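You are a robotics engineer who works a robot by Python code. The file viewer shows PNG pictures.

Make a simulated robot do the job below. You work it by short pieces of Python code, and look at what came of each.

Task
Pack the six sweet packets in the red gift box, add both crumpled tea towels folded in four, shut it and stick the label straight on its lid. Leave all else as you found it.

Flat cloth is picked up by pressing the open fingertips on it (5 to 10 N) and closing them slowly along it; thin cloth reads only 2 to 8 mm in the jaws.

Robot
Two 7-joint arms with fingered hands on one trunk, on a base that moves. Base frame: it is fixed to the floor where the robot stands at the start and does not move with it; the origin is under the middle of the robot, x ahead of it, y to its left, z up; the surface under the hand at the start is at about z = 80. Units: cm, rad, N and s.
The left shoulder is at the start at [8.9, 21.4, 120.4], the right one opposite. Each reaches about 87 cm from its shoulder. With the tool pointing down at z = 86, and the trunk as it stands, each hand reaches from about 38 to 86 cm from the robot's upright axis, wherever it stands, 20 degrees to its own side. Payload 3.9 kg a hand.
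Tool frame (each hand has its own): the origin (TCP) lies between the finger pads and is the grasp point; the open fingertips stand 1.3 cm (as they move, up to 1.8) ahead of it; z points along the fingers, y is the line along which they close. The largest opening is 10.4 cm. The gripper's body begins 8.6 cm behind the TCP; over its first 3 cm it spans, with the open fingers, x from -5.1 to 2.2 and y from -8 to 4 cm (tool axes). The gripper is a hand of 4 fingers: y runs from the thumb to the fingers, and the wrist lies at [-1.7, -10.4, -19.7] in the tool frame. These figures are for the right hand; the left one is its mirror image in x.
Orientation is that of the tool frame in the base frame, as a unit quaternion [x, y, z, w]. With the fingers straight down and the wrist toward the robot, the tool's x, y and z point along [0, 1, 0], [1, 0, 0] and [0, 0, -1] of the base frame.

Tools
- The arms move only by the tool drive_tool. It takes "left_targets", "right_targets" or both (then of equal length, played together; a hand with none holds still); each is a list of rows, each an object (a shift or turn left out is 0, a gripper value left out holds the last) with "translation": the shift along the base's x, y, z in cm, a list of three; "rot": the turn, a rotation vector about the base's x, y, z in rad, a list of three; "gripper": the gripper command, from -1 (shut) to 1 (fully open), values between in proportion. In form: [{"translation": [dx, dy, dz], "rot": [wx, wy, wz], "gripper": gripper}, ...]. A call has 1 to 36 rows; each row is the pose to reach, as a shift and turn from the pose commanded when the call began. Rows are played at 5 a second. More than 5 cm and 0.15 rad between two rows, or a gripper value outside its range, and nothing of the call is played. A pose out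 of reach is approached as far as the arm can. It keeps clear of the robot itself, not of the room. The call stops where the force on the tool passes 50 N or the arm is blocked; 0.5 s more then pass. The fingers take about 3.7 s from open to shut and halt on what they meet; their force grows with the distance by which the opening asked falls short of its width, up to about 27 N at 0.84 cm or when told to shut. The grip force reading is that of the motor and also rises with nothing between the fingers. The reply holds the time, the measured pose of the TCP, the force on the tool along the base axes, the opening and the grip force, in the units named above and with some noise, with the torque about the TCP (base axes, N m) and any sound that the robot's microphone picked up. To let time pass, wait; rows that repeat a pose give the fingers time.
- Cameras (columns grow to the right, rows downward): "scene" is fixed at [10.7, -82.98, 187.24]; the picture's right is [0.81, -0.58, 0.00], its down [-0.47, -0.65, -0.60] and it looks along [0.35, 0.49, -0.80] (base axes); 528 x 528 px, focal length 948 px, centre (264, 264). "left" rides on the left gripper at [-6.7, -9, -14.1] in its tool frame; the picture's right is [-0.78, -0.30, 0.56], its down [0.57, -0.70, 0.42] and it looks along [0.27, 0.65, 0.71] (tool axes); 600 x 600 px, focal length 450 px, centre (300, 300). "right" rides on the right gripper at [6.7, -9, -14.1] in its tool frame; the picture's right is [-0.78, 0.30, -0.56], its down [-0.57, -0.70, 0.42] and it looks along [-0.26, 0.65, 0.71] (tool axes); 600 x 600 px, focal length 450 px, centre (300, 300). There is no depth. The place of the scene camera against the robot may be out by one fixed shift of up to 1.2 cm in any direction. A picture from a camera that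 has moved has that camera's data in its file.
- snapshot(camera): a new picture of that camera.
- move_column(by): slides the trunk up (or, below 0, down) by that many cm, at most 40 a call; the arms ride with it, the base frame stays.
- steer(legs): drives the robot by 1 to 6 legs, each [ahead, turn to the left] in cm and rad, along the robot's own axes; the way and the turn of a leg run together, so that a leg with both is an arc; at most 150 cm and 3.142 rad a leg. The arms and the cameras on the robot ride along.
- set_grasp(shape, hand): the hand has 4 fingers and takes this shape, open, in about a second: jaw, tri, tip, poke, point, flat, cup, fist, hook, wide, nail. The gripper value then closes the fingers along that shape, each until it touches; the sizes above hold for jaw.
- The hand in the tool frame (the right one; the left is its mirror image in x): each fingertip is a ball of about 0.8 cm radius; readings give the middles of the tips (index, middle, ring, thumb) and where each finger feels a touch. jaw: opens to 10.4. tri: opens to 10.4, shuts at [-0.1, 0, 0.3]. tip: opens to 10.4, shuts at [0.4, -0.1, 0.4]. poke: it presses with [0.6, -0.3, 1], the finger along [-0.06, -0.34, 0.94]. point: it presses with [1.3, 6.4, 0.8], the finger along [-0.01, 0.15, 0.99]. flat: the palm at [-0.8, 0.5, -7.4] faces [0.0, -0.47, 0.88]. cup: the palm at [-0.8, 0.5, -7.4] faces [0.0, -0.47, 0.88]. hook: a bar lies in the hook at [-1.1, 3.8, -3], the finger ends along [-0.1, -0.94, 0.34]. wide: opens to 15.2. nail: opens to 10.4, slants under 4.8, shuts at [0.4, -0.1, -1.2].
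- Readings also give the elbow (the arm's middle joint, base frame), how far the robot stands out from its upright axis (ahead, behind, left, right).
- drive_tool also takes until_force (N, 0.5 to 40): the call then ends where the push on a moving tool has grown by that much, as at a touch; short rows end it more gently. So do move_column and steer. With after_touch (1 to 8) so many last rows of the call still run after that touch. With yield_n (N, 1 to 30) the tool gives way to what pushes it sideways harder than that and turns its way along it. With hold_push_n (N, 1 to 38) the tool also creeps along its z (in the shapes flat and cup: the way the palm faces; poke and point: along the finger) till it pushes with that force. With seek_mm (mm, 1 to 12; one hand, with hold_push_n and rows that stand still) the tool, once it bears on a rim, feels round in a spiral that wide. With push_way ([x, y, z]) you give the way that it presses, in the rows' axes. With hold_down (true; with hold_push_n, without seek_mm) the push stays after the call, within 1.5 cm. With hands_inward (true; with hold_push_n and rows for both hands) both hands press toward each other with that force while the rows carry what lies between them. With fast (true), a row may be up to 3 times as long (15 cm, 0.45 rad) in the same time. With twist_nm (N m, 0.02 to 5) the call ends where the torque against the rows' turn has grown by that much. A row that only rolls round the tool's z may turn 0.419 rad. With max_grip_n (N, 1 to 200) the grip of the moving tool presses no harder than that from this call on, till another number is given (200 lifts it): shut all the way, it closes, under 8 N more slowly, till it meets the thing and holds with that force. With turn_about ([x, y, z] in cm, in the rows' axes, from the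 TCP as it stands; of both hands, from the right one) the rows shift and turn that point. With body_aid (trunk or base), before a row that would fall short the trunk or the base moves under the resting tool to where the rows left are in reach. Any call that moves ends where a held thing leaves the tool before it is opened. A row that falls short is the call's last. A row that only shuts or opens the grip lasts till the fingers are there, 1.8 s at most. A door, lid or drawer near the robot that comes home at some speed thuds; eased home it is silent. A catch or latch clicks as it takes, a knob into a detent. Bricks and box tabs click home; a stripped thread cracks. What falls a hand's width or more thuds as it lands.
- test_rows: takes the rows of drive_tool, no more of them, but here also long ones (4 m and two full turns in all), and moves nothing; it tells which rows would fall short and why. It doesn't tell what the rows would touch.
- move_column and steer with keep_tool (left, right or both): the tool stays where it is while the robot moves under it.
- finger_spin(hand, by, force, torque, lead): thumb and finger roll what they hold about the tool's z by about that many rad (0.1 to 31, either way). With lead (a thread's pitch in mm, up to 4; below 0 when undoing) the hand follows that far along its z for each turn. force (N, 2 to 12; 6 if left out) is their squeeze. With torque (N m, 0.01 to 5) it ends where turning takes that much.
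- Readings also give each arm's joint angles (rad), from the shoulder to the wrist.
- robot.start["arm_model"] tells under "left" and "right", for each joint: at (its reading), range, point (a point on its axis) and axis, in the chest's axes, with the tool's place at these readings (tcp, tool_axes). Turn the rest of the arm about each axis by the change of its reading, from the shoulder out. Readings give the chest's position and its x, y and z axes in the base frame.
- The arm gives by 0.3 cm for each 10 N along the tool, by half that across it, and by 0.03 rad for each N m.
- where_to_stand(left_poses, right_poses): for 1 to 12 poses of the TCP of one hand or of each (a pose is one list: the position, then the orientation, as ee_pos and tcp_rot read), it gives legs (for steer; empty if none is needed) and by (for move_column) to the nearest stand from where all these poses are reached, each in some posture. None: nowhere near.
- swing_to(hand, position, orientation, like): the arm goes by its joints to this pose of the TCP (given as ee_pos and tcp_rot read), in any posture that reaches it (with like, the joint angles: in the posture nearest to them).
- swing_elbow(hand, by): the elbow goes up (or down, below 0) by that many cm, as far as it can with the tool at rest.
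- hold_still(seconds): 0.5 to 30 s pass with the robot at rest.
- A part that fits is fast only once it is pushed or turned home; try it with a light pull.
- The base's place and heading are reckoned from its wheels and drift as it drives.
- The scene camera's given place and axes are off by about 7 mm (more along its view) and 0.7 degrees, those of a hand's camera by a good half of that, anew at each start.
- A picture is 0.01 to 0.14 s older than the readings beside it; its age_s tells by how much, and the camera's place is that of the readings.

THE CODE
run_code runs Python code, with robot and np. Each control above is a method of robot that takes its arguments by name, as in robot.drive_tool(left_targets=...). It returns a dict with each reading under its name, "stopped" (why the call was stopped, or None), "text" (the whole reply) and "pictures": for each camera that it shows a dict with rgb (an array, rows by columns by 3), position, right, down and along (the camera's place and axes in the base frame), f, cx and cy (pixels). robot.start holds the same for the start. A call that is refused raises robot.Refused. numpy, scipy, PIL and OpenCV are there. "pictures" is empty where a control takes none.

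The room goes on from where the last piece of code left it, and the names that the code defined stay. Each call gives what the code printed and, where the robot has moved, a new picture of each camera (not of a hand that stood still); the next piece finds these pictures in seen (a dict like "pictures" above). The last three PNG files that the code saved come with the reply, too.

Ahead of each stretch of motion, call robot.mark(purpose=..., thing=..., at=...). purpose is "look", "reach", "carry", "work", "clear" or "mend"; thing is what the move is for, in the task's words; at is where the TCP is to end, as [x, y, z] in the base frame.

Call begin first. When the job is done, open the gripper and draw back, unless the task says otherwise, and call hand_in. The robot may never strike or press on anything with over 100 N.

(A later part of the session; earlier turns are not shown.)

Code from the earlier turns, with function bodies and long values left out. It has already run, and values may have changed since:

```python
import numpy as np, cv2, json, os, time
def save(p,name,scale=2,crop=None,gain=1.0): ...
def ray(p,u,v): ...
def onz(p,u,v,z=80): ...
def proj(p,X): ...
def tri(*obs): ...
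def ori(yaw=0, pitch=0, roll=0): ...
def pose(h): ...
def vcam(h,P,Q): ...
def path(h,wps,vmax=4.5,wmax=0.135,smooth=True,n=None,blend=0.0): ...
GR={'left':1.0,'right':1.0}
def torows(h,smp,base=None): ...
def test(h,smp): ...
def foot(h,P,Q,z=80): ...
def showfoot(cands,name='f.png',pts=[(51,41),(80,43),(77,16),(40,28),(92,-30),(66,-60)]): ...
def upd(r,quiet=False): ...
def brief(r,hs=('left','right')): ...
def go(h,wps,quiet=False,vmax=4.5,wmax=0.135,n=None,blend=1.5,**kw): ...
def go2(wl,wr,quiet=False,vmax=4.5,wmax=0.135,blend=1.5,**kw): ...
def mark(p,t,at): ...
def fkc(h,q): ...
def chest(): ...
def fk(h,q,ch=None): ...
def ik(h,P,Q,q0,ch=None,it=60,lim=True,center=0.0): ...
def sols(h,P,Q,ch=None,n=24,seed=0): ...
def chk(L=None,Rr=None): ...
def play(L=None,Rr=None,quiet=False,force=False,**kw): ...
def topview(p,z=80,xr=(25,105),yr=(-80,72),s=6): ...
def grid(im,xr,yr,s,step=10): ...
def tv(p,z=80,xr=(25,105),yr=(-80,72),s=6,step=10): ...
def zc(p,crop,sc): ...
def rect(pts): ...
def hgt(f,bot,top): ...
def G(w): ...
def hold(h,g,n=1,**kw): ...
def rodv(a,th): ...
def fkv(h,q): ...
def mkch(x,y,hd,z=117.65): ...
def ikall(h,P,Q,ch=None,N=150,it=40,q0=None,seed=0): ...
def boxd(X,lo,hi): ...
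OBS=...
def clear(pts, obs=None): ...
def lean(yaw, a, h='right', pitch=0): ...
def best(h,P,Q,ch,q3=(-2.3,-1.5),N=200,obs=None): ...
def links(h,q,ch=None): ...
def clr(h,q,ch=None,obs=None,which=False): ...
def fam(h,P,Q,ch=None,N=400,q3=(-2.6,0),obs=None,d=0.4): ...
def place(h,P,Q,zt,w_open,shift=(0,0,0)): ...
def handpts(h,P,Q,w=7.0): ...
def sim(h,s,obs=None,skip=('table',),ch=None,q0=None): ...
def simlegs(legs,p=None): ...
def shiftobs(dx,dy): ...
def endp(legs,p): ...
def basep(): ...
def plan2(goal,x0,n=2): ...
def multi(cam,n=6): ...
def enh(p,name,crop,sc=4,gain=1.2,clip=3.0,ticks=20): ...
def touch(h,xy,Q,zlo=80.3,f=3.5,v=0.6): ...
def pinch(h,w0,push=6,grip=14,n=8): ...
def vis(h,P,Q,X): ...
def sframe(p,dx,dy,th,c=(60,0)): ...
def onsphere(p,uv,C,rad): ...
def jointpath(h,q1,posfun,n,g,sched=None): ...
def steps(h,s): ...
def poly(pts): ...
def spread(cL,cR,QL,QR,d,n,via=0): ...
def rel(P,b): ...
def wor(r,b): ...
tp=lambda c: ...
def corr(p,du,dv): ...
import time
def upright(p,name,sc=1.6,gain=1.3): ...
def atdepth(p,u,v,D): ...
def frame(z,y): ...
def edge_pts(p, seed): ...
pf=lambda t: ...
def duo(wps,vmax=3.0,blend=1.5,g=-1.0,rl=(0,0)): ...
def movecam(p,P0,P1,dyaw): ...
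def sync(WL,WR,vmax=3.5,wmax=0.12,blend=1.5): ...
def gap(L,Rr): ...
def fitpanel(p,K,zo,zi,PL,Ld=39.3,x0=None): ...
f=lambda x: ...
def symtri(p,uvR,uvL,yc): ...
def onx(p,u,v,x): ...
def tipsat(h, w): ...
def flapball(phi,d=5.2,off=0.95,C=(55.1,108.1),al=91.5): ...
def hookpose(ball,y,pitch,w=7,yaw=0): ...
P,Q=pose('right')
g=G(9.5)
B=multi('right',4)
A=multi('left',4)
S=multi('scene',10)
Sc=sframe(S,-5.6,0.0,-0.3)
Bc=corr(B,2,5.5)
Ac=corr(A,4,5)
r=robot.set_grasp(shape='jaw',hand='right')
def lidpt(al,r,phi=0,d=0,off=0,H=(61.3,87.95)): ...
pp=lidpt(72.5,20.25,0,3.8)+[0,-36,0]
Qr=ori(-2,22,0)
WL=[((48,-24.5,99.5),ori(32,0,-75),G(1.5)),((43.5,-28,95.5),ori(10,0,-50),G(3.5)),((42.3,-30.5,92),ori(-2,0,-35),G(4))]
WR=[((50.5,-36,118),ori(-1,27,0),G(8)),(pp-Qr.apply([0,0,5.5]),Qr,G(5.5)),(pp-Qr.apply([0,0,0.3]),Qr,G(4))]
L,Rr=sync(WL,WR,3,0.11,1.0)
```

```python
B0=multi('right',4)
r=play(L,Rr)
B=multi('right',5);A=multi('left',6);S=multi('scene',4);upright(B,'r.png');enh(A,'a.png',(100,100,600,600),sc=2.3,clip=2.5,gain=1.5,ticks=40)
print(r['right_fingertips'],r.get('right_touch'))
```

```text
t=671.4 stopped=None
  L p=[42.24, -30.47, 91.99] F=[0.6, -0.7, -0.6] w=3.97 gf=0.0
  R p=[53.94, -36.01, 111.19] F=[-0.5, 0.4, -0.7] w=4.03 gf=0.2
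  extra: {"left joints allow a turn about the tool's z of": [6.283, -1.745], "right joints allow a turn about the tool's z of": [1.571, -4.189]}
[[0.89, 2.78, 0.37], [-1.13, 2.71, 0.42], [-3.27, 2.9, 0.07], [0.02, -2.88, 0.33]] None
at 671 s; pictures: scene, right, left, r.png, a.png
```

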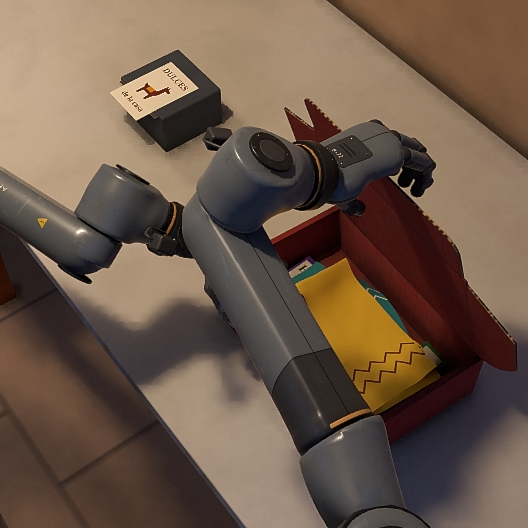

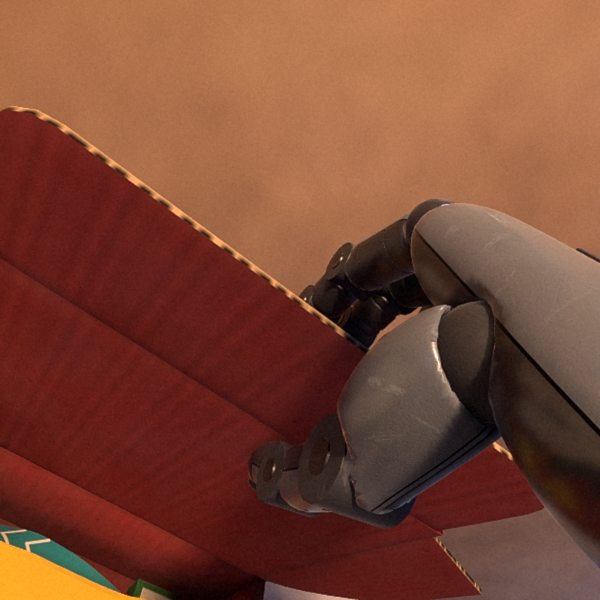

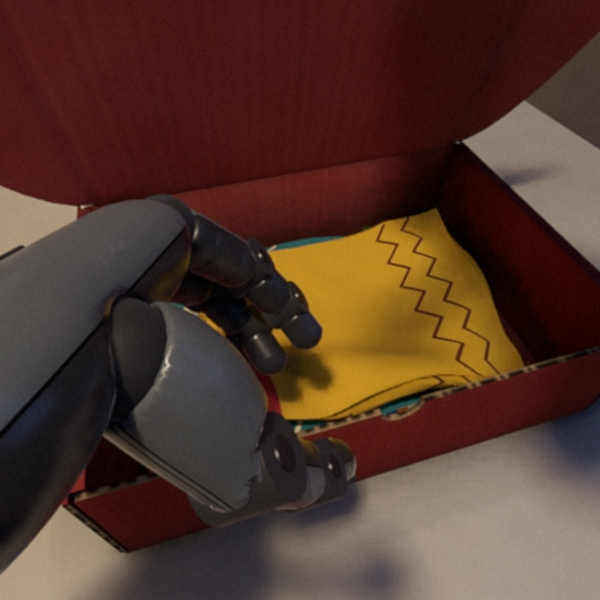

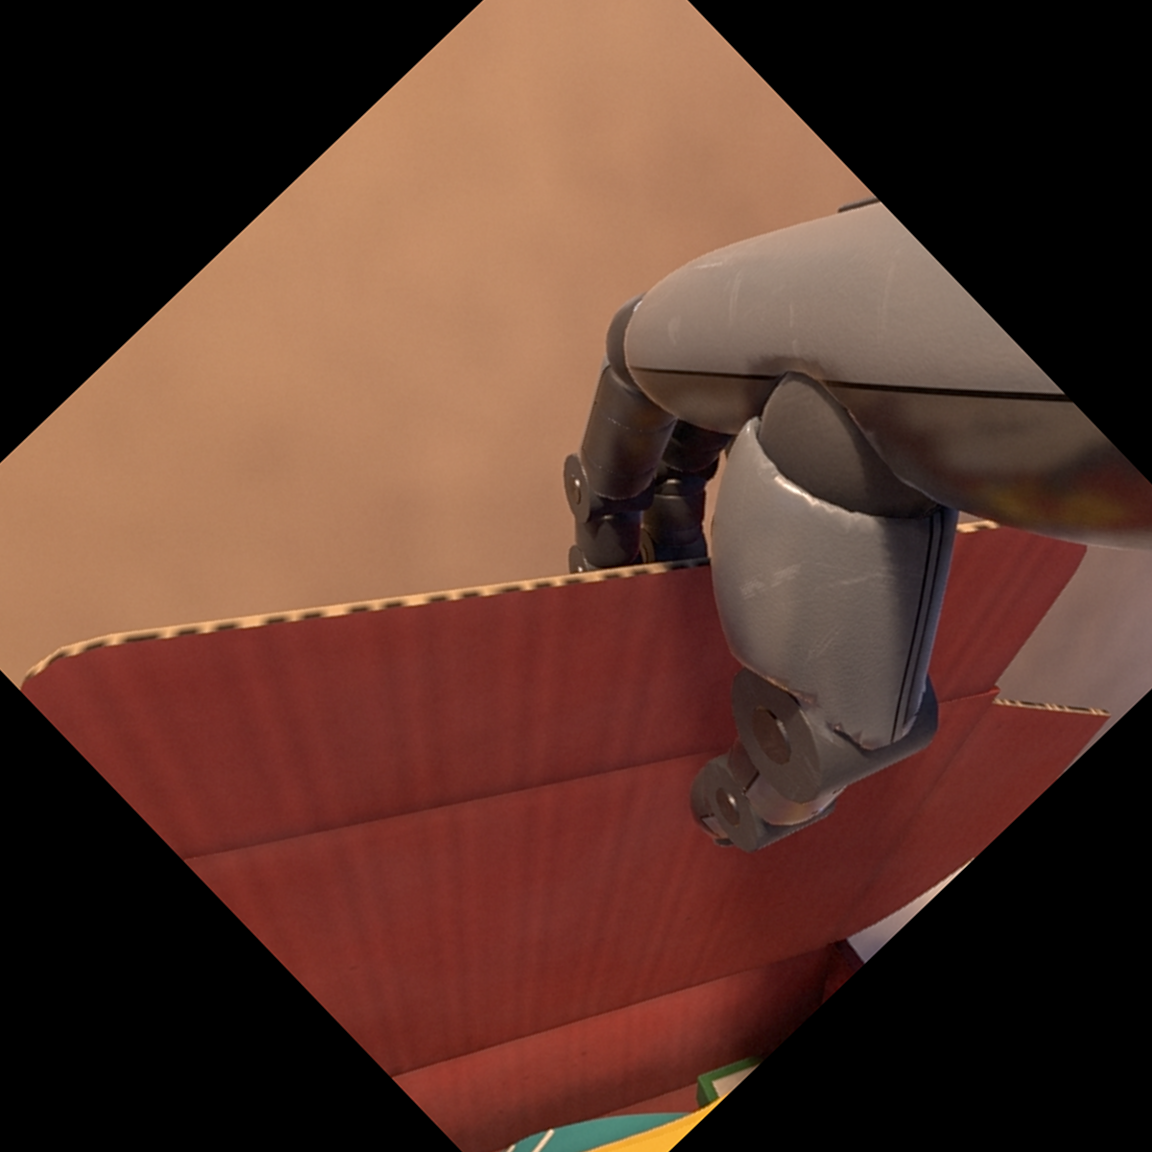

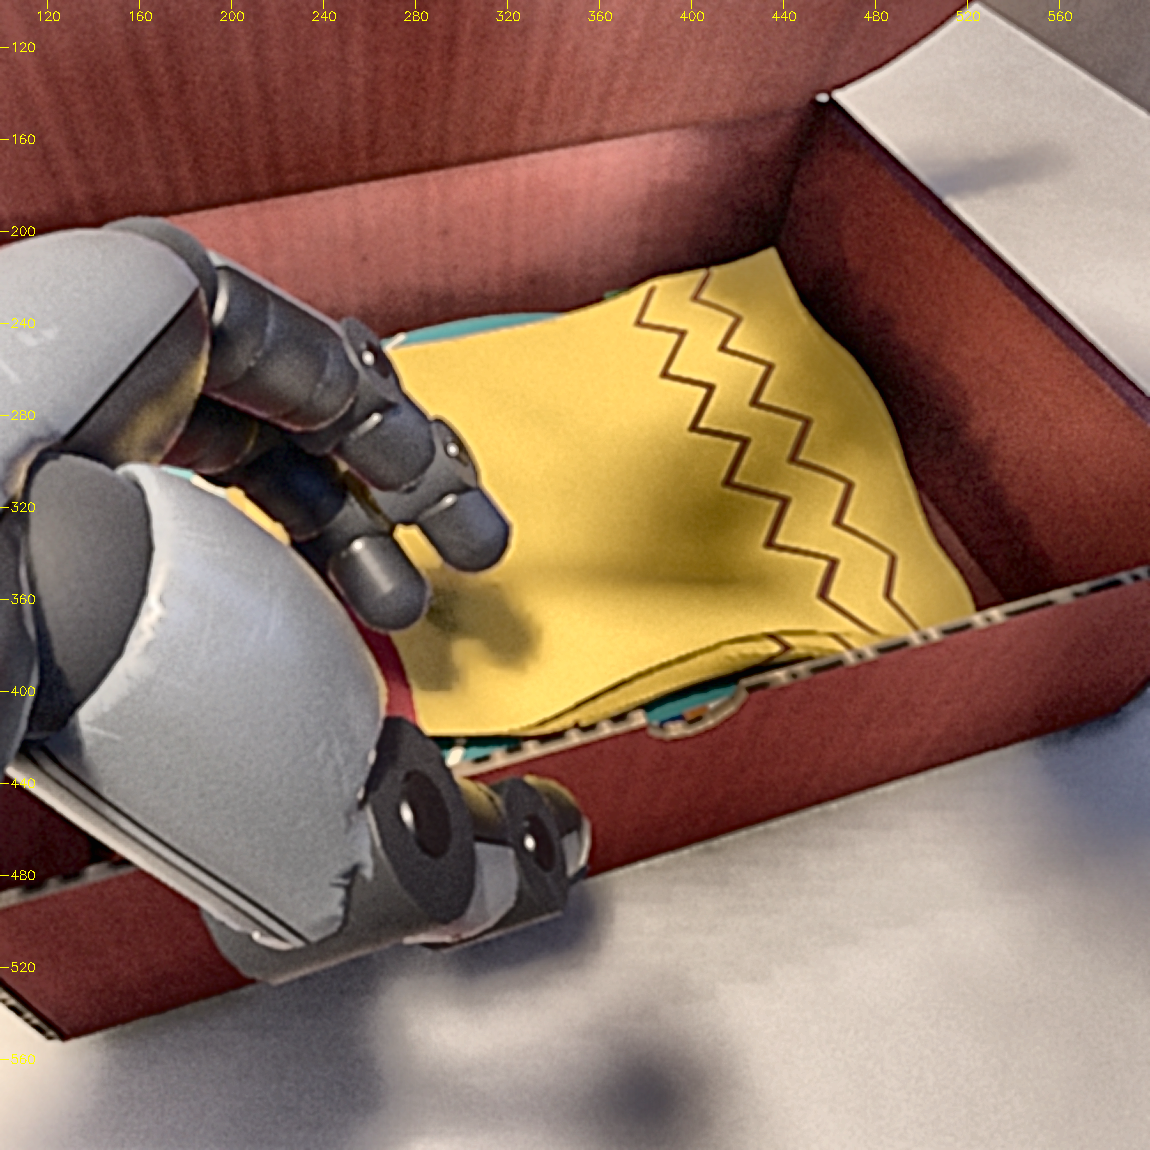

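```python
Ac=corr(A,4,5);Bc=corr(B,2,5.5);B0c=corr(B0,2,5.5)
print('wall',[onz(Ac,*uv,87.9).round(2) for uv in [(68,499),(300,433),(380,411),(422,398),(598,348)]],'bottom',[onz(Ac,*uv,80).round(2) for uv in [(127,551),(360,480),(585,409)]],'BR',onz(Ac,461,142,87.9),'BL',onz(Ac,78,207,87.9))
def plane(p,a,b):
    o,d1=ray(p,*a);_,d2=ray(p,*b);n=np.cross(d1,d2);n/=np.linalg.norm(n);return n,n@o
def line2(p1,a1,b1,p2,a2,b2,y):
    n1,c1=plane(p1,a1,b1);n2,c2=plane(p2,a2,b2)
    return np.linalg.solve(np.array([n1,n2,[0,1,0]]),[c1,c2,y]),np.degrees(np.arccos(abs(n1@n2)))
print('edge',line2(B0c,(70,205),(335,389),Bc,(40,114),(365,348),-36))
print('crease',line2(B0c,(2,287),(295,460),Bc,(2,259),(272,428),-36))
print('hinge',line2(B0c,(2,490),(190,598),Bc,(2,447),(258,577),-36))
print('wing',tri((B0c,404,579),(Bc,480,593)))
print('hingeR',onz(Bc,265,581,88))
Sc=sframe(S,-5.6,0.0,-0.3)
print('creaseR',tri((Sc,465.5,279),(Bc,441,531)))
```

```text
wall [array([ 43.03, -20.29,  87.9 ]), array([ 42.63, -30.5 ,  87.9 ]), array([ 42.44, -34.51,  87.9 ]), array([ 42.4 , -36.76,  87.9 ]), array([ 41.99, -47.14,  87.9 ])] bottom [array([ 42.93, -20.41,  80.  ]), array([ 42.28, -34.11,  80.  ]), array([ 41.67, -50.41,  80.  ])] BR [ 63.75 -52.45  87.9 ] BL [ 64.96 -20.82  87.9 ]
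edge (array([ 53.67, -36.  , 114.51]), np.float64(4.416666628590794))
crease (array([ 52.93, -36.  , 109.73]), np.float64(8.984270581985987))
hinge (array([ 61.85, -36.  ,  87.23]), np.float64(7.879519547588167))
wing (array([ 56.04, -56.17, 104.11]), [0.03, 0.03])
hingeR [ 60.89 -50.41  88.  ]
creaseR (array([ 55.22, -48.25, 107.75]), [0.15, 0.15])
at 671 s; pictures: none, as the robot has not moved
```

```python
def flappose(al,phi,lead,Hx,y,yaw=0,d=3.6,pmax=88):
    p=lidpt(al,20.3,phi,d,0,(Hx,88.1))+[0,y,0];Q=ori(yaw,min(90-al+phi+lead,pmax),0)
    return p-Q.apply([0,0,0.36]),Q
gs=G(0.04)
QLw=ori(-2,0,-50);PLw=np.array([42.5,-30.0,86.5])
p1,Q1=flappose(73.9,0,5,61.15,-39.5,-2)
ph2L=[];ph2R=[]
for t in np.array([0.06,0.18,0.32,0.46,0.6,0.74,0.87,0.96,1.0]):
    ph2L.append((PLw+[-7.0*t,0,0],ori(-2+2*t,0,-50),gs))
    p,Q=flappose(73.9+31*t,0,5+15*t,61.15-6.85*t,-39.5+0.55*t,-2+2*t);ph2R.append((p,Q,gs))
ph3=[]
for al,phi,lead in [(105,0,27),(104.5,1,34),(104,8,36),(103,15,36),(102,22,36),(101,29,36),(100,36,36),(99,43,36),(98,50,36),(97,58,36),(96,67,36),(95,77,36),(94,87,36),(93,97,36),(92,105,36),(92,108,36)]:
    p,Q=flappose(al,phi,lead,54.3,-38.95,0,pmax=86);ph3.append((p,Q,gs))
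Lall=[(PLw,QLw,gs)]+ph2L+[ph2L[-1]]*len(ph3);Rall=[(p1,Q1,gs)]+ph2R+ph3
print(chk(Lall,Rall)[1][:300]);print(gap(Lall,Rall).round(1))
OBS.update({'box':([34.5,-49.8,80],[55,-20,87.9])})
sim('left',Lall,skip=('table','box','lid','flaps'));sim('right',Rall,skip=('lid','flaps'))
wl=Lall[-1][0]+Lall[-1][1].apply([1.7,-10.4,-19.7]);wr=Rall[-1][0]+Rall[-1][1].apply([-1.7,-10.4,-19.7]);print(wl,wr,Rall[-1][0])
```

```text
every row is in reach
left fingertips at the last pose, as now bent (base frame): [[38.4, -31.0, 86.9], [38.3, -29.7, 85.4], [34.9, -24.0, 87.6], [32.7, -30.3, 86.3]]
right fingertips at the last pose, as now bent (base frame): [[51.8, -38.1, 110.1], [51.8, -40.1, 110.1], [51.5, -42.2, 110.3], [51.3
[19.1 19.8 21.2 22.8 24.3 25.9 27.5 28.9 29.7 29.9 28.4 25.8 22.8 20.2 17.8 15.5 13.5 12.  11.   9.2  8.8  8.3  7.9  7.4  7.1  7. ]
sim: n=26 ikfail=0 arm 3.5 (box4 row 2) hand 27.1 (holder row 0) qend=[ 0.03  1.13 -0.84  2.3   0.1  -0.42  1.8 ]
sim: n=26 ikfail=0 arm 1.6 (box3 row 25) hand 9.2 (box row 25) qend=[ 0.86  0.75 -1.37  1.77 -1.2  -1.45  2.01]
[ 25.1  -13.82  97.86] [ 30.81 -40.65  98.42] [ 51.19 -38.95 107.42]
at 671 s; pictures: scene
```

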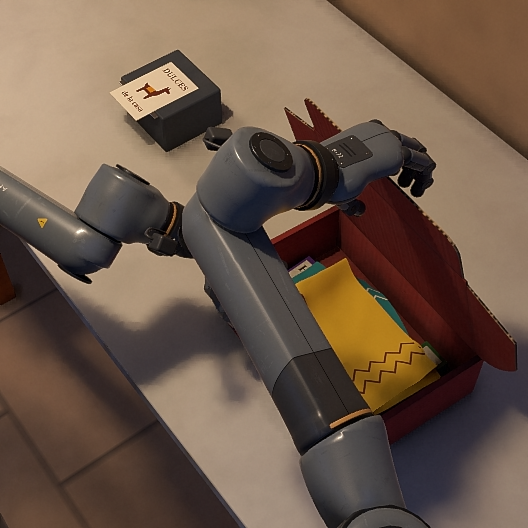

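```python
QLw=ori(-2,0,-25);PLw=np.array([42.55,-28.3,86.6])
Le=(PLw+[-7,0,0],ori(0,0,-25),gs)
pe,Qe=flappose(94,104,36,54.3,-39.5,0,pmax=84)
print(gap([Le],[(pe,Qe,gs)]),Le[0]+Le[1].apply([1.7,-10.4,-19.7]),pe+Qe.apply([6.7,-9,-14.1]),pe+Qe.apply([-1.7,-10.4,-19.7]),chk([Le],[(pe,Qe,gs)])[0])
p1,Q1=flappose(73.9,0,5,61.15,-40,-2)
L,Rr=sync([(PLw+[0,0,3],QLw,G(3.4)),(PLw,QLw,G(2.8))],[(p1*0.7+0.3*pose('right')[0],Q1,G(3.4)),(p1,Q1,G(2.8))],1.6,0.06,0.8)
L+=[(PLw,QLw,G(w)) for w in (2.0,1.3,0.7,0.04)];Rr+=[(p1,Q1,G(w)) for w in (2.0,1.3,0.7,0.04)]
mark('reach','red gift box lid flap',p1)
r=play(L,Rr,max_grip_n=12)
print(r.get('right_touch'),r.get('left_touch'),r['right_fingertips'],r['left_fingertips'],r['right_torque'],r['left_torque'])
```

```text
[5.3] [ 25.15 -18.43 103.74] [ 36.85 -32.8  100.29] [ 31.13 -41.2   99.48] True
t=676.9 stopped=None
  L p=[42.44, -28.42, 86.99] F=[-2.1, -0.3, 7.1] w=1.09 gf=12.3
  R p=[54.38, -40.04, 111.45] F=[-0.8, 1.2, 0.3] w=0.19 gf=11.9
  extra: {'left_mean force': [-2.25, -0.06, 7.2], 'left_touch': [None, None, [3.39, -0.01, -3.62], [-0.08, -0.29, 0.04]], 'right_mean force': [-0.56, 0.67, -0.59], 'right_touch': [[0.68, 0.14, 0.14], [-1.04, -0.03, 0.33], [-3.07, 0.03, 0.03], [0.01, -0.17, 0.37]], "left joints allow a turn about the tool's z of": [6.283, -1.745], "right joints allow a turn about the tool's z of": [1.571, -4.014]}
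[[0.68, 0.14, 0.14], [-1.04, -0.03, 0.33], [-3.07, 0.03, 0.03], [0.01, -0.17, 0.37]] [None, None, [3.39, -0.01, -3.62], [-0.08, -0.29, 0.04]] [[0.71, 0.71, 0.37], [-1.11, 0.62, 0.33], [-3.01, 0.62, 0.1], [-0.03, -0.95, 0.18]] [[-0.65, 0.77, 0.12], [1.12, 0.63, 0.09], [2.96, -0.37, -6.44], [-0.14, -0.89, 0.17]] [-0.08, -0.08, 0.03] [0.26, 0.18, -0.28]
at 677 s; pictures: scene, right, left
```

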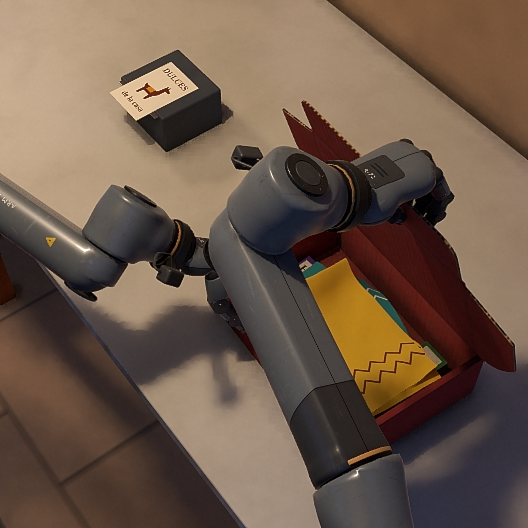

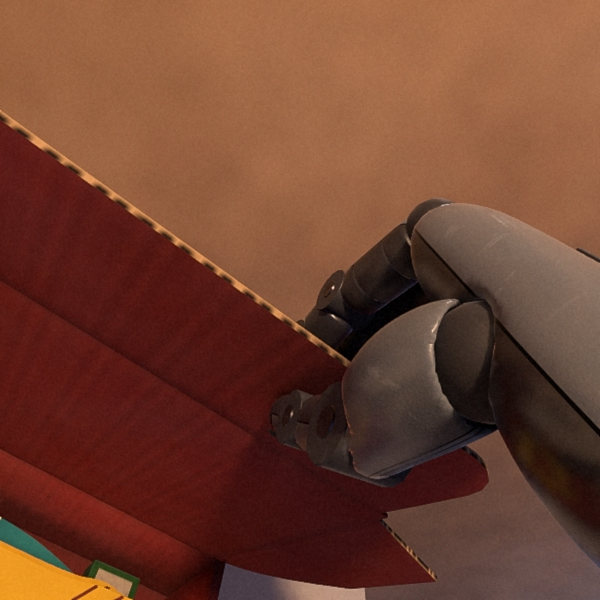

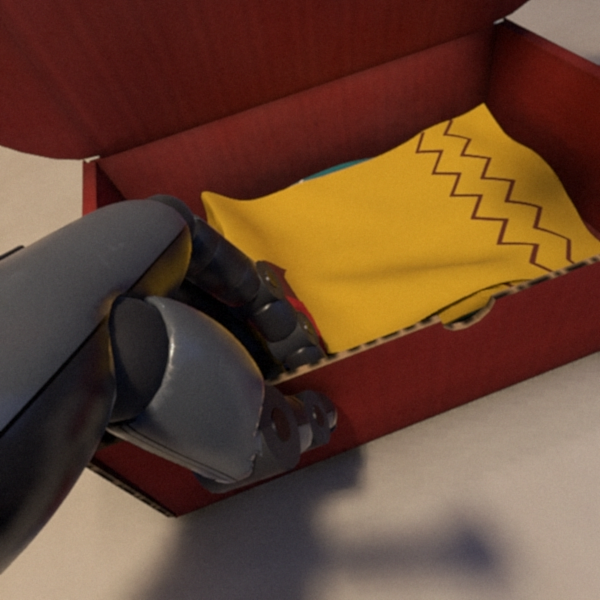

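```python
PLw=np.array([42.5,-28.35,86.85])
ph2L=[];ph2R=[]
for t in np.array([0.04,0.13,0.25,0.37,0.49,0.61,0.73,0.85,0.95,1.0]):
    ph2L.append((PLw+[-7.0*t,-0.1*t,0],ori(-2+2*t,0,-25),gs))
    p,Q=flappose(73.9+30*t,0,5+10*t,61.15-6.8*t,-40+0.4*t,-2+2*t);ph2R.append((p+[0,0,-0.1],Q,gs))
print(ph2L[0][0],pose('left')[0])
mark('mend','red gift box',ph2L[-1][0])
r=play(ph2L,ph2R)
print(r.get('right_touch'),r.get('left_touch'),r['right_fingertips'],r['left_fingertips'],r['right_torque'],r['left_torque'])
B=multi('right',4);A=multi('left',4);S=multi('scene',4);upright(B,'r.png');enh(S,'s.png',(140,60,528,528),sc=2.5,clip=2.0)
```

```text
[ 42.22 -28.35  86.85] [ 42.44 -28.42  86.99]
t=679.3 stopped=None
  L p=[35.95, -28.47, 86.98] F=[10.0, -3.2, 7.5] w=0.74 gf=12.0
  R p=[60.19, -39.42, 112.1] F=[-0.1, 2.5, 10.0] w=0.22 gf=11.7
  extra: {'left_touch': [[-0.72, 0.26, 0.22], [1.07, 0.31, 0.35], [3.38, 0.07, -3.61], [-0.07, 0.04, 0.09]], 'right_touch': [[0.73, 0.0, 0.22], [-1.1, 0.08, 0.25], [-2.96, 0.13, -0.06], [0.01, -0.3, 0.35]], "left joints allow a turn about the tool's z of": [6.283, -1.571], "right joints allow a turn about the tool's z of": [1.396, -1.571]}
[[0.73, 0.0, 0.22], [-1.1, 0.08, 0.25], [-2.96, 0.13, -0.06], [0.01, -0.3, 0.35]] [[-0.72, 0.26, 0.22], [1.07, 0.31, 0.35], [3.38, 0.07, -3.61], [-0.07, 0.04, 0.09]] [[0.66, 0.53, 0.39], [-1.11, 0.62, 0.33], [-3.01, 0.62, 0.1], [0.03, -0.78, 0.2]] [[-0.81, 0.85, 0.27], [1.09, 0.86, 0.23], [3.03, -0.43, -6.54], [-0.17, -0.79, 0.09]] [-0.08, -0.09, 0.12] [0.38, 0.09, -0.27]
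at 679 s; pictures: scene, right, left, r.png, s.png
```

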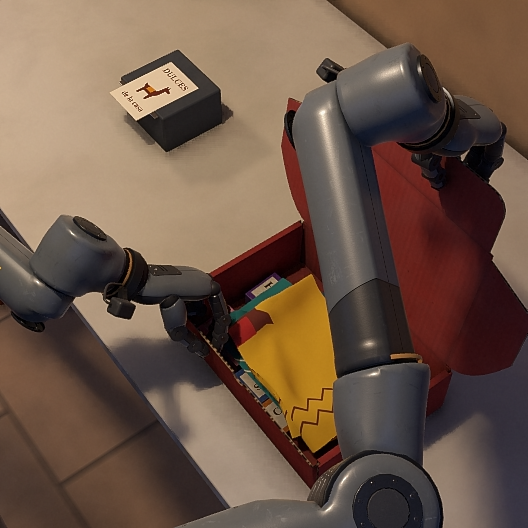

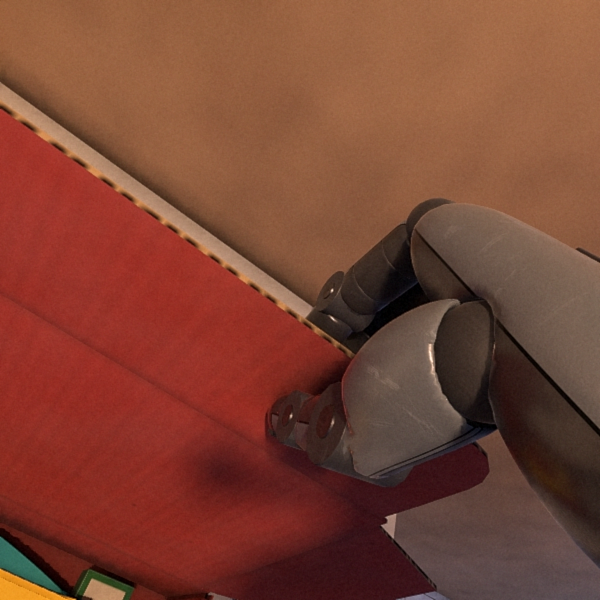

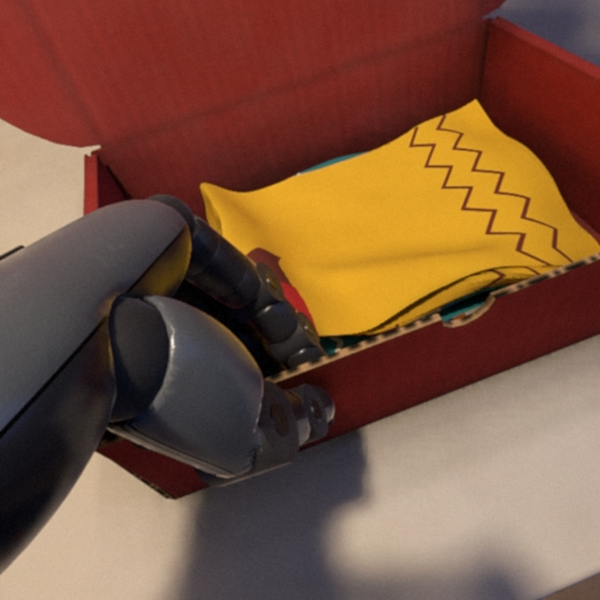

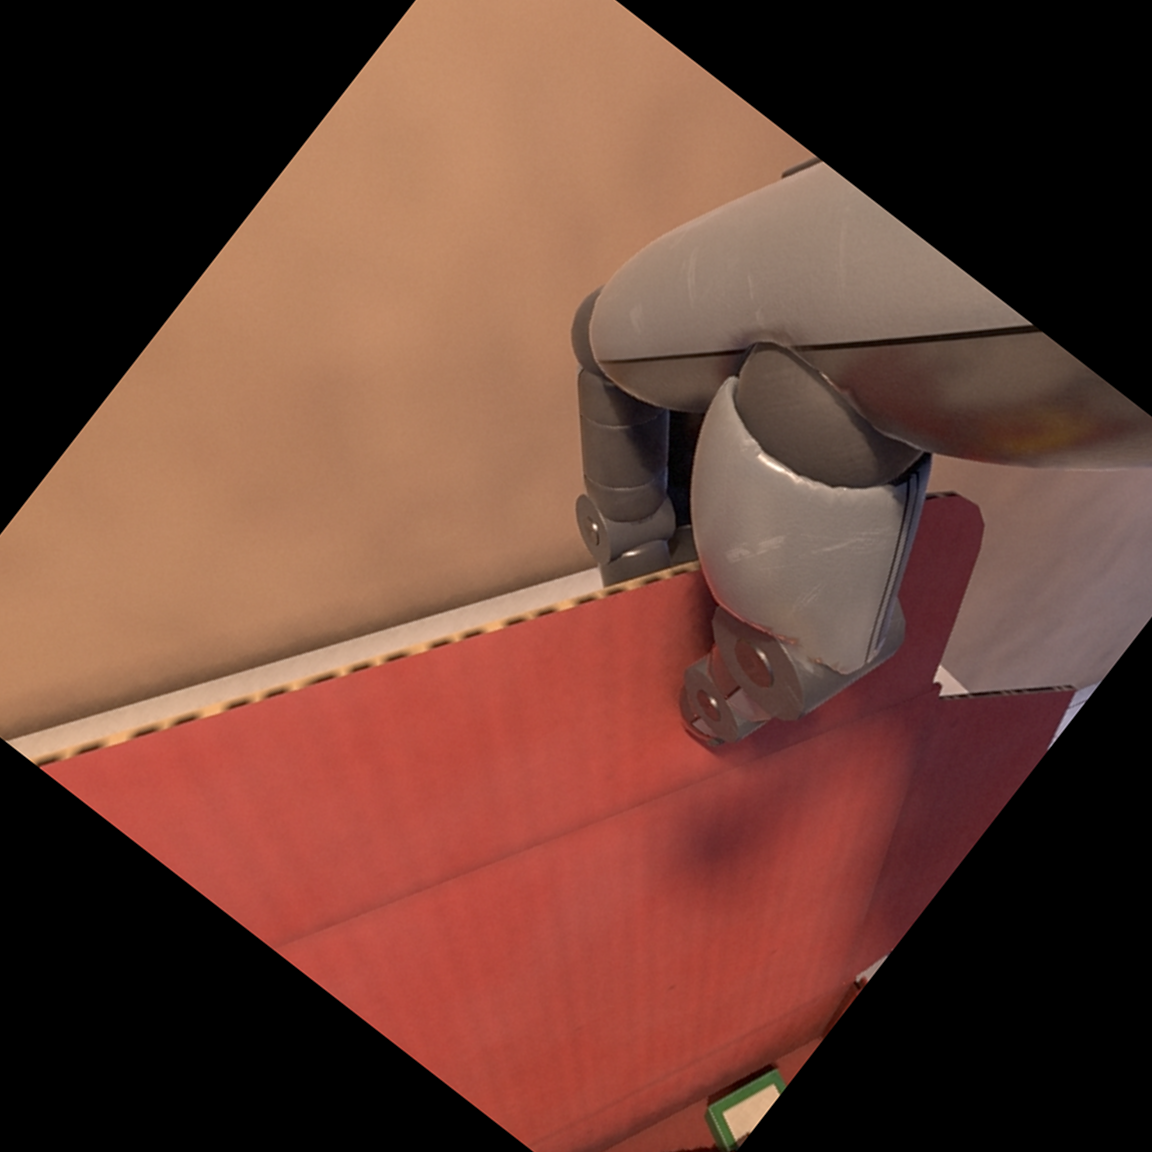

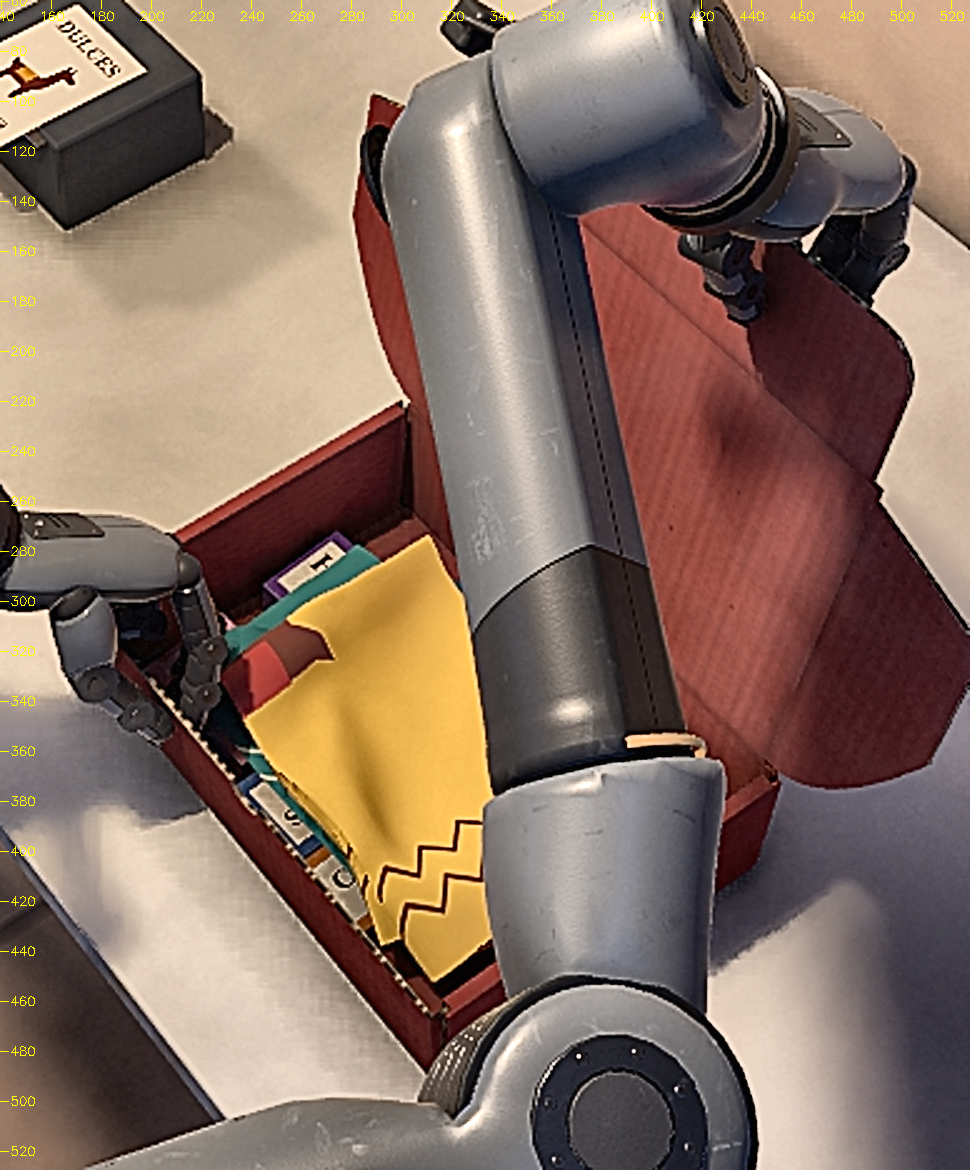

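```python
Sc=sframe(S,-5.6,0.0,-0.3);Bc=corr(B,2,5.5);Ac=corr(A,4,5)
print('BL',onz(Sc,300,221,87.9),'BR',onz(Sc,451,371,87.9),'FR',onz(Sc,316,463,87.9))
print('creaseR',tri((Sc,491,255),(Bc,383,516)),'hinge',tri((Sc,449,367),(Bc,212,595)),onz(Bc,212,595,88.1))
P,Q=pose('right');print(P+Q.apply([0,-0.1,0.3]))
```

```text
BL [ 56.59 -19.25  87.9 ] BR [ 57.19 -48.63  87.9 ] FR [ 36.62 -48.57  87.9 ]
creaseR (array([ 59.43, -47.66, 108.21]), [0.0, 0.0]) hinge (array([ 56.3 , -48.7 ,  89.78]), [0.08, 0.08]) [ 56.48 -49.4   88.1 ]
[ 60.1  -39.42 111.8 ]
at 679 s; pictures: none, as the robot has not moved
```

```python
def fp(al,phi,lead,pmax=84,d=3.7,H=(56.3,88.15),y=-39.45):
    p=lidpt(al,20.3,phi,d,0,H)+[0,y,0];Q=ori(0.5,min(90-al+phi+lead,pmax),0)
    return (p-Q.apply([0,-0.05,0.33]),Q,gs)
ph=[fp(*a) for a in [(100,-2,12),(102,-1,20),(103.5,1,27),(104,5,31),(104,11,33),(103.5,17,34),(103,23,35),(102,29,35),(101,35,35),(100,41,35),(99.5,45,35)]]
print(pose('right')[0],[p[0].round(1).tolist() for p in ph])
PL,QL=pose('left')
mark('work','red gift box lid flap',ph[-1][0])
r=play(None,ph)
print(r.get('right_touch'),r.get('left_touch'),r['right_fingertips'],r['left_contact_force'],r['right_torque'])
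B=multi('right',4);S=multi('scene',4);upright(B,'r.png');enh(S,'s.png',(140,60,528,528),sc=2.5,clip=2.0)
```

```text
[ 60.19 -39.42 112.1 ] [[60.6, -39.4, 112.1], [61.4, -39.4, 111.9], [61.8, -39.5, 111.8], [61.7, -39.5, 111.8], [61.3, -39.5, 111.9], [60.7, -39.5, 111.9], [60.0, -39.5, 111.8], [59.2, -39.5, 111.8], [58.4, -39.5, 111.7], [57.6, -39.5, 111.5], [57.2, -39.5, 111.3]]
t=682.0 stopped=None
  R p=[57.15, -39.67, 110.96] F=[-2.2, 0.5, 5.0] w=0.32 gf=11.9
  extra: {'left_touch': [[-0.67, 0.27, 0.3], [1.16, 0.27, 0.3], [3.38, 0.11, -3.58], [-0.08, -0.05, 0.1]], 'right_touch': [[0.69, 0.36, 0.14], [-1.1, 0.12, 0.07], [-3.01, 0.22, -0.12], [-0.04, -0.25, 0.39]], "right joints allow a turn about the tool's z of": [2.269, -3.84]}
[[0.69, 0.36, 0.14], [-1.1, 0.12, 0.07], [-3.01, 0.22, -0.12], [-0.04, -0.25, 0.39]] [[-0.67, 0.27, 0.3], [1.16, 0.27, 0.3], [3.38, 0.11, -3.58], [-0.08, -0.05, 0.1]] [[0.67, 0.81, 0.28], [-1.11, 0.64, 0.39], [-2.95, 0.81, 0.1], [0.03, -0.78, 0.2]] [9.1, -2.9, 7.7] [-0.12, 0.05, -0.04]
at 682 s; pictures: scene, right, r.png, s.png
```

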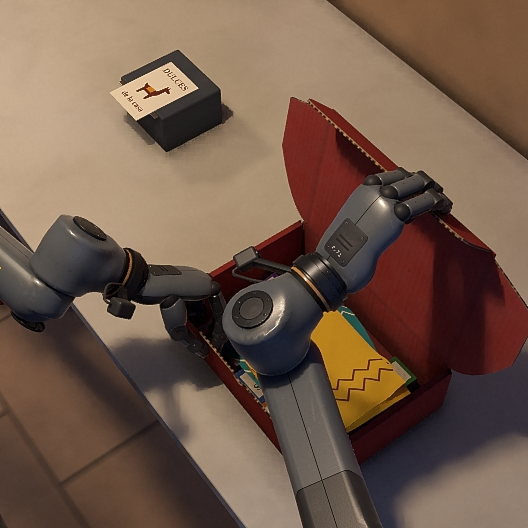

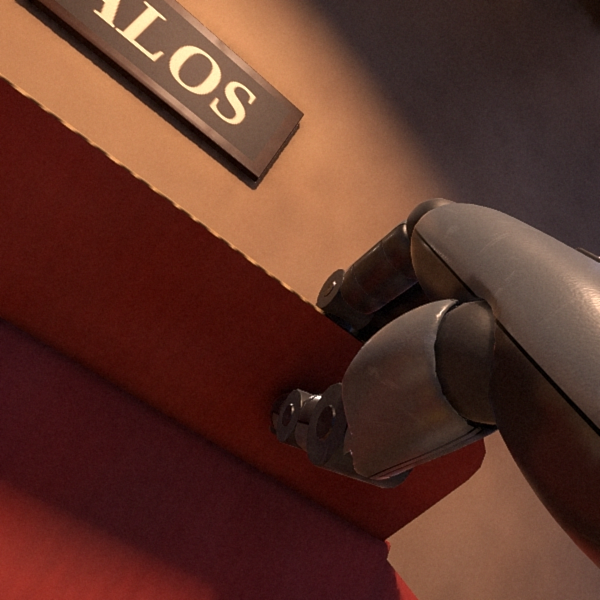

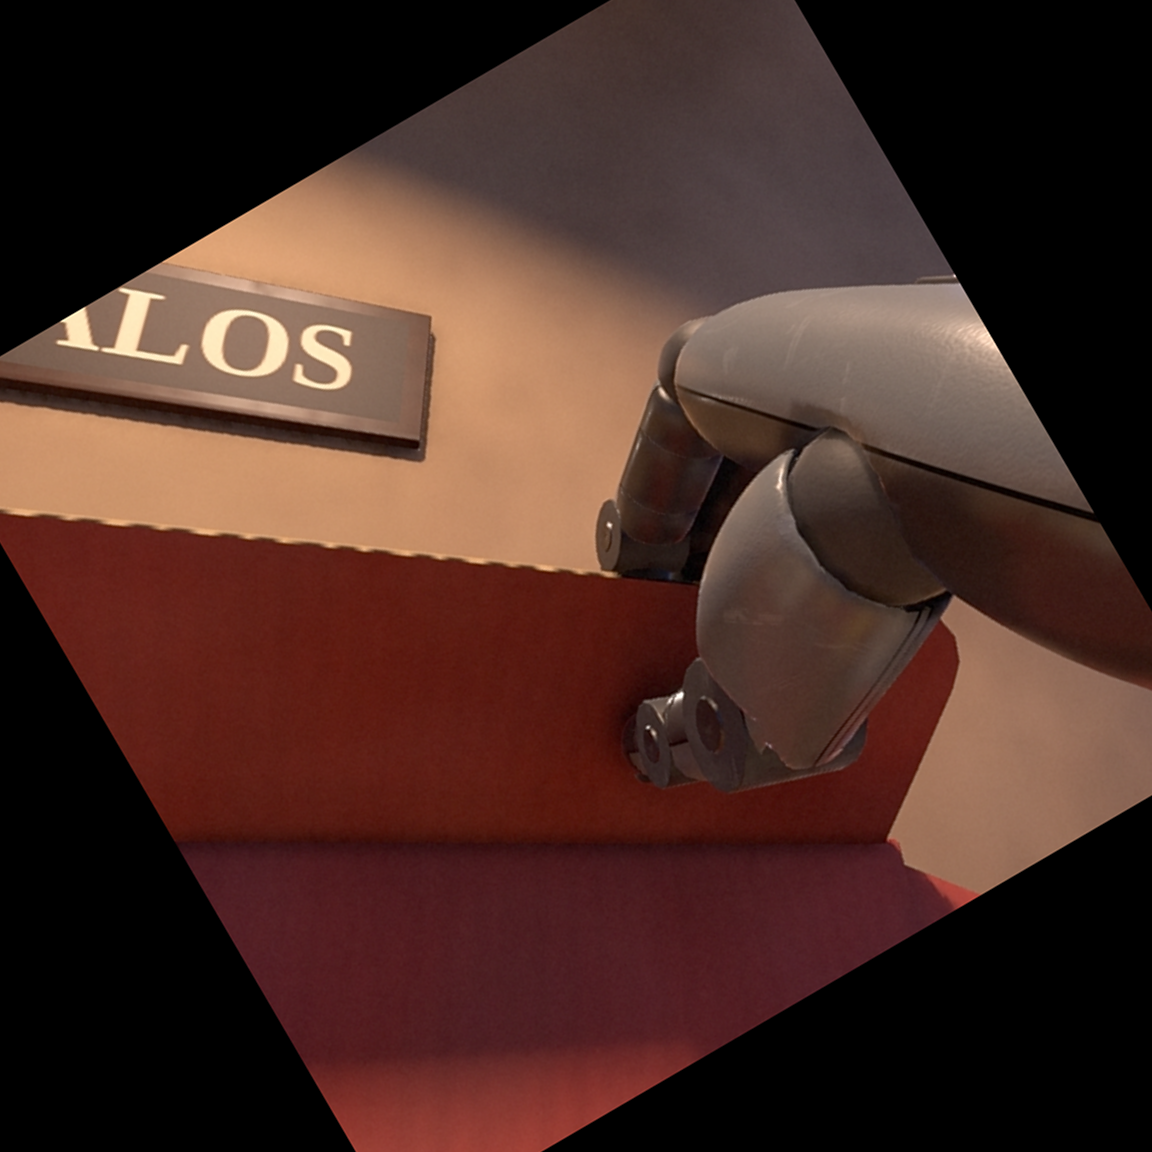

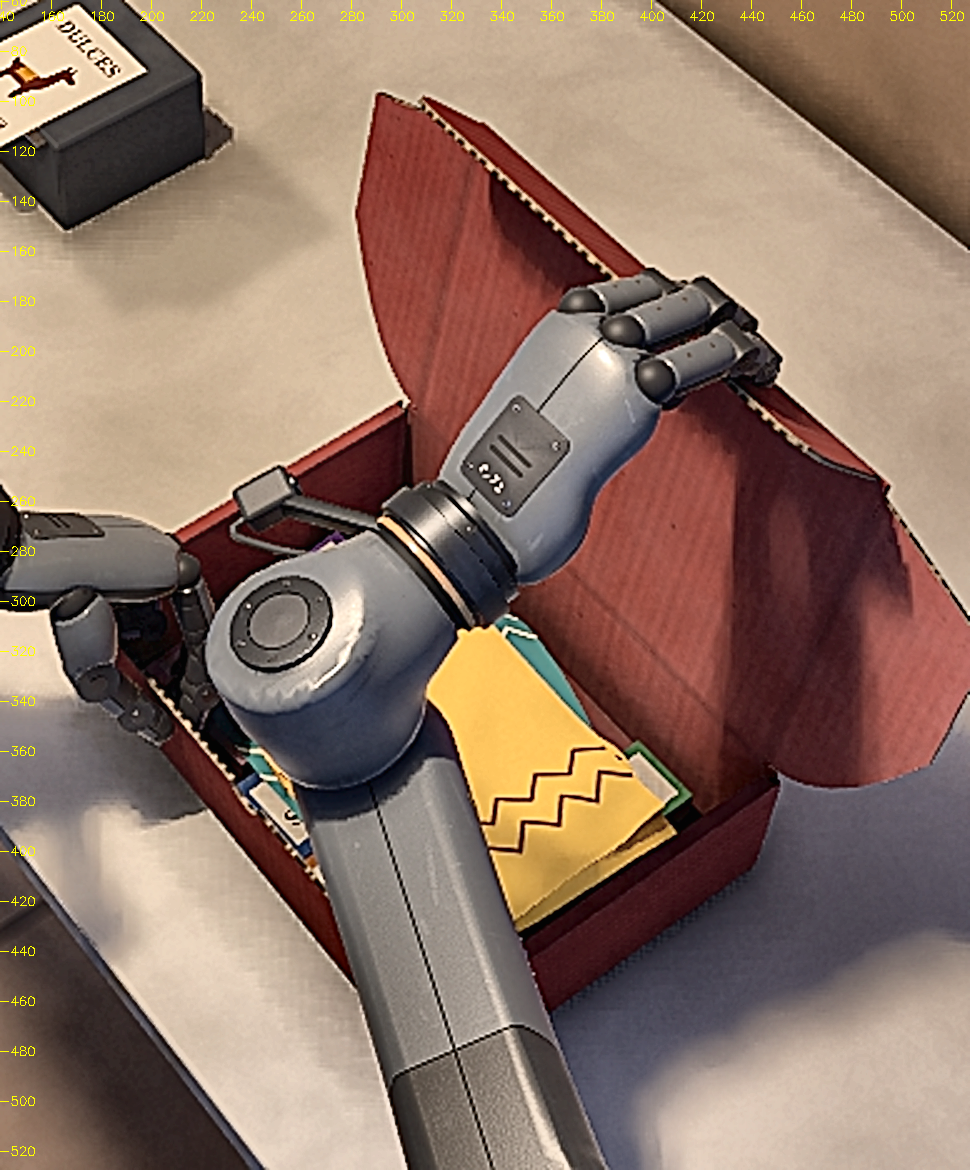

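```python
ph=[fp(*a) for a in [(99.3,52,32),(99,61,28),(98.5,71,22),(98,81,14),(97.5,91,5),(97,100,-7),(97,107,-15)]]
print([p[0].round(1).tolist() for p in ph],gap([(PL,QL,gs)]*len(ph),ph).round(1));sim('right',ph,skip=('lid','flaps'))
mark('work','red gift box lid flap',ph[-1][0])
r=play(None,ph)
print(r.get('right_touch'),r.get('left_touch'),r['right_fingertips'],r['left_contact_force'],r['right_torque'])
B=multi('right',4);S=multi('scene',4);upright(B,'r.png');enh(S,'s.png',(140,60,528,528),sc=2.5,clip=2.0)
```

```text
[[56.8, -39.5, 111.0], [56.2, -39.5, 110.6], [55.7, -39.5, 110.0], [55.3, -39.5, 109.4], [55.0, -39.5, 108.8], [54.8, -39.5, 108.2], [54.8, -39.5, 107.7]] [8.6 7.3 6.4 6.  5.6 5.4 5.2]
sim: n=7 ikfail=0 arm 2.6 (box3 row 6) hand 10.1 (box row 6) qend=[ 0.87  0.73 -1.3   1.69 -1.17 -1.34  2.04]
t=683.7 stopped=None
  R p=[54.91, -39.61, 107.9] F=[-2.2, -2.2, 6.1] w=0.26 gf=12.2
  extra: {'left_touch': [[-0.74, 0.28, 0.28], [1.07, 0.31, 0.31], [3.38, 0.18, -3.63], [-0.15, -0.08, 0.16]], 'right_touch': [[0.72, 0.11, 0.39], [-1.11, 0.07, 0.42], [-2.94, 0.04, 0.06], [-0.01, -0.18, 0.01]], "right joints allow a turn about the tool's z of": [1.92, -3.491]}
[[0.72, 0.11, 0.39], [-1.11, 0.07, 0.42], [-2.94, 0.04, 0.06], [-0.01, -0.18, 0.01]] [[-0.74, 0.28, 0.28], [1.07, 0.31, 0.31], [3.38, 0.18, -3.63], [-0.15, -0.08, 0.16]] [[0.71, 0.66, 0.31], [-1.01, 0.6, 0.31], [-3.07, 0.63, 0.06], [0.03, -0.78, 0.2]] [7.6, -1.9, 7.8] [-0.11, -0.11, -0.11]
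at 684 s; pictures: scene, right, r.png, s.png
```

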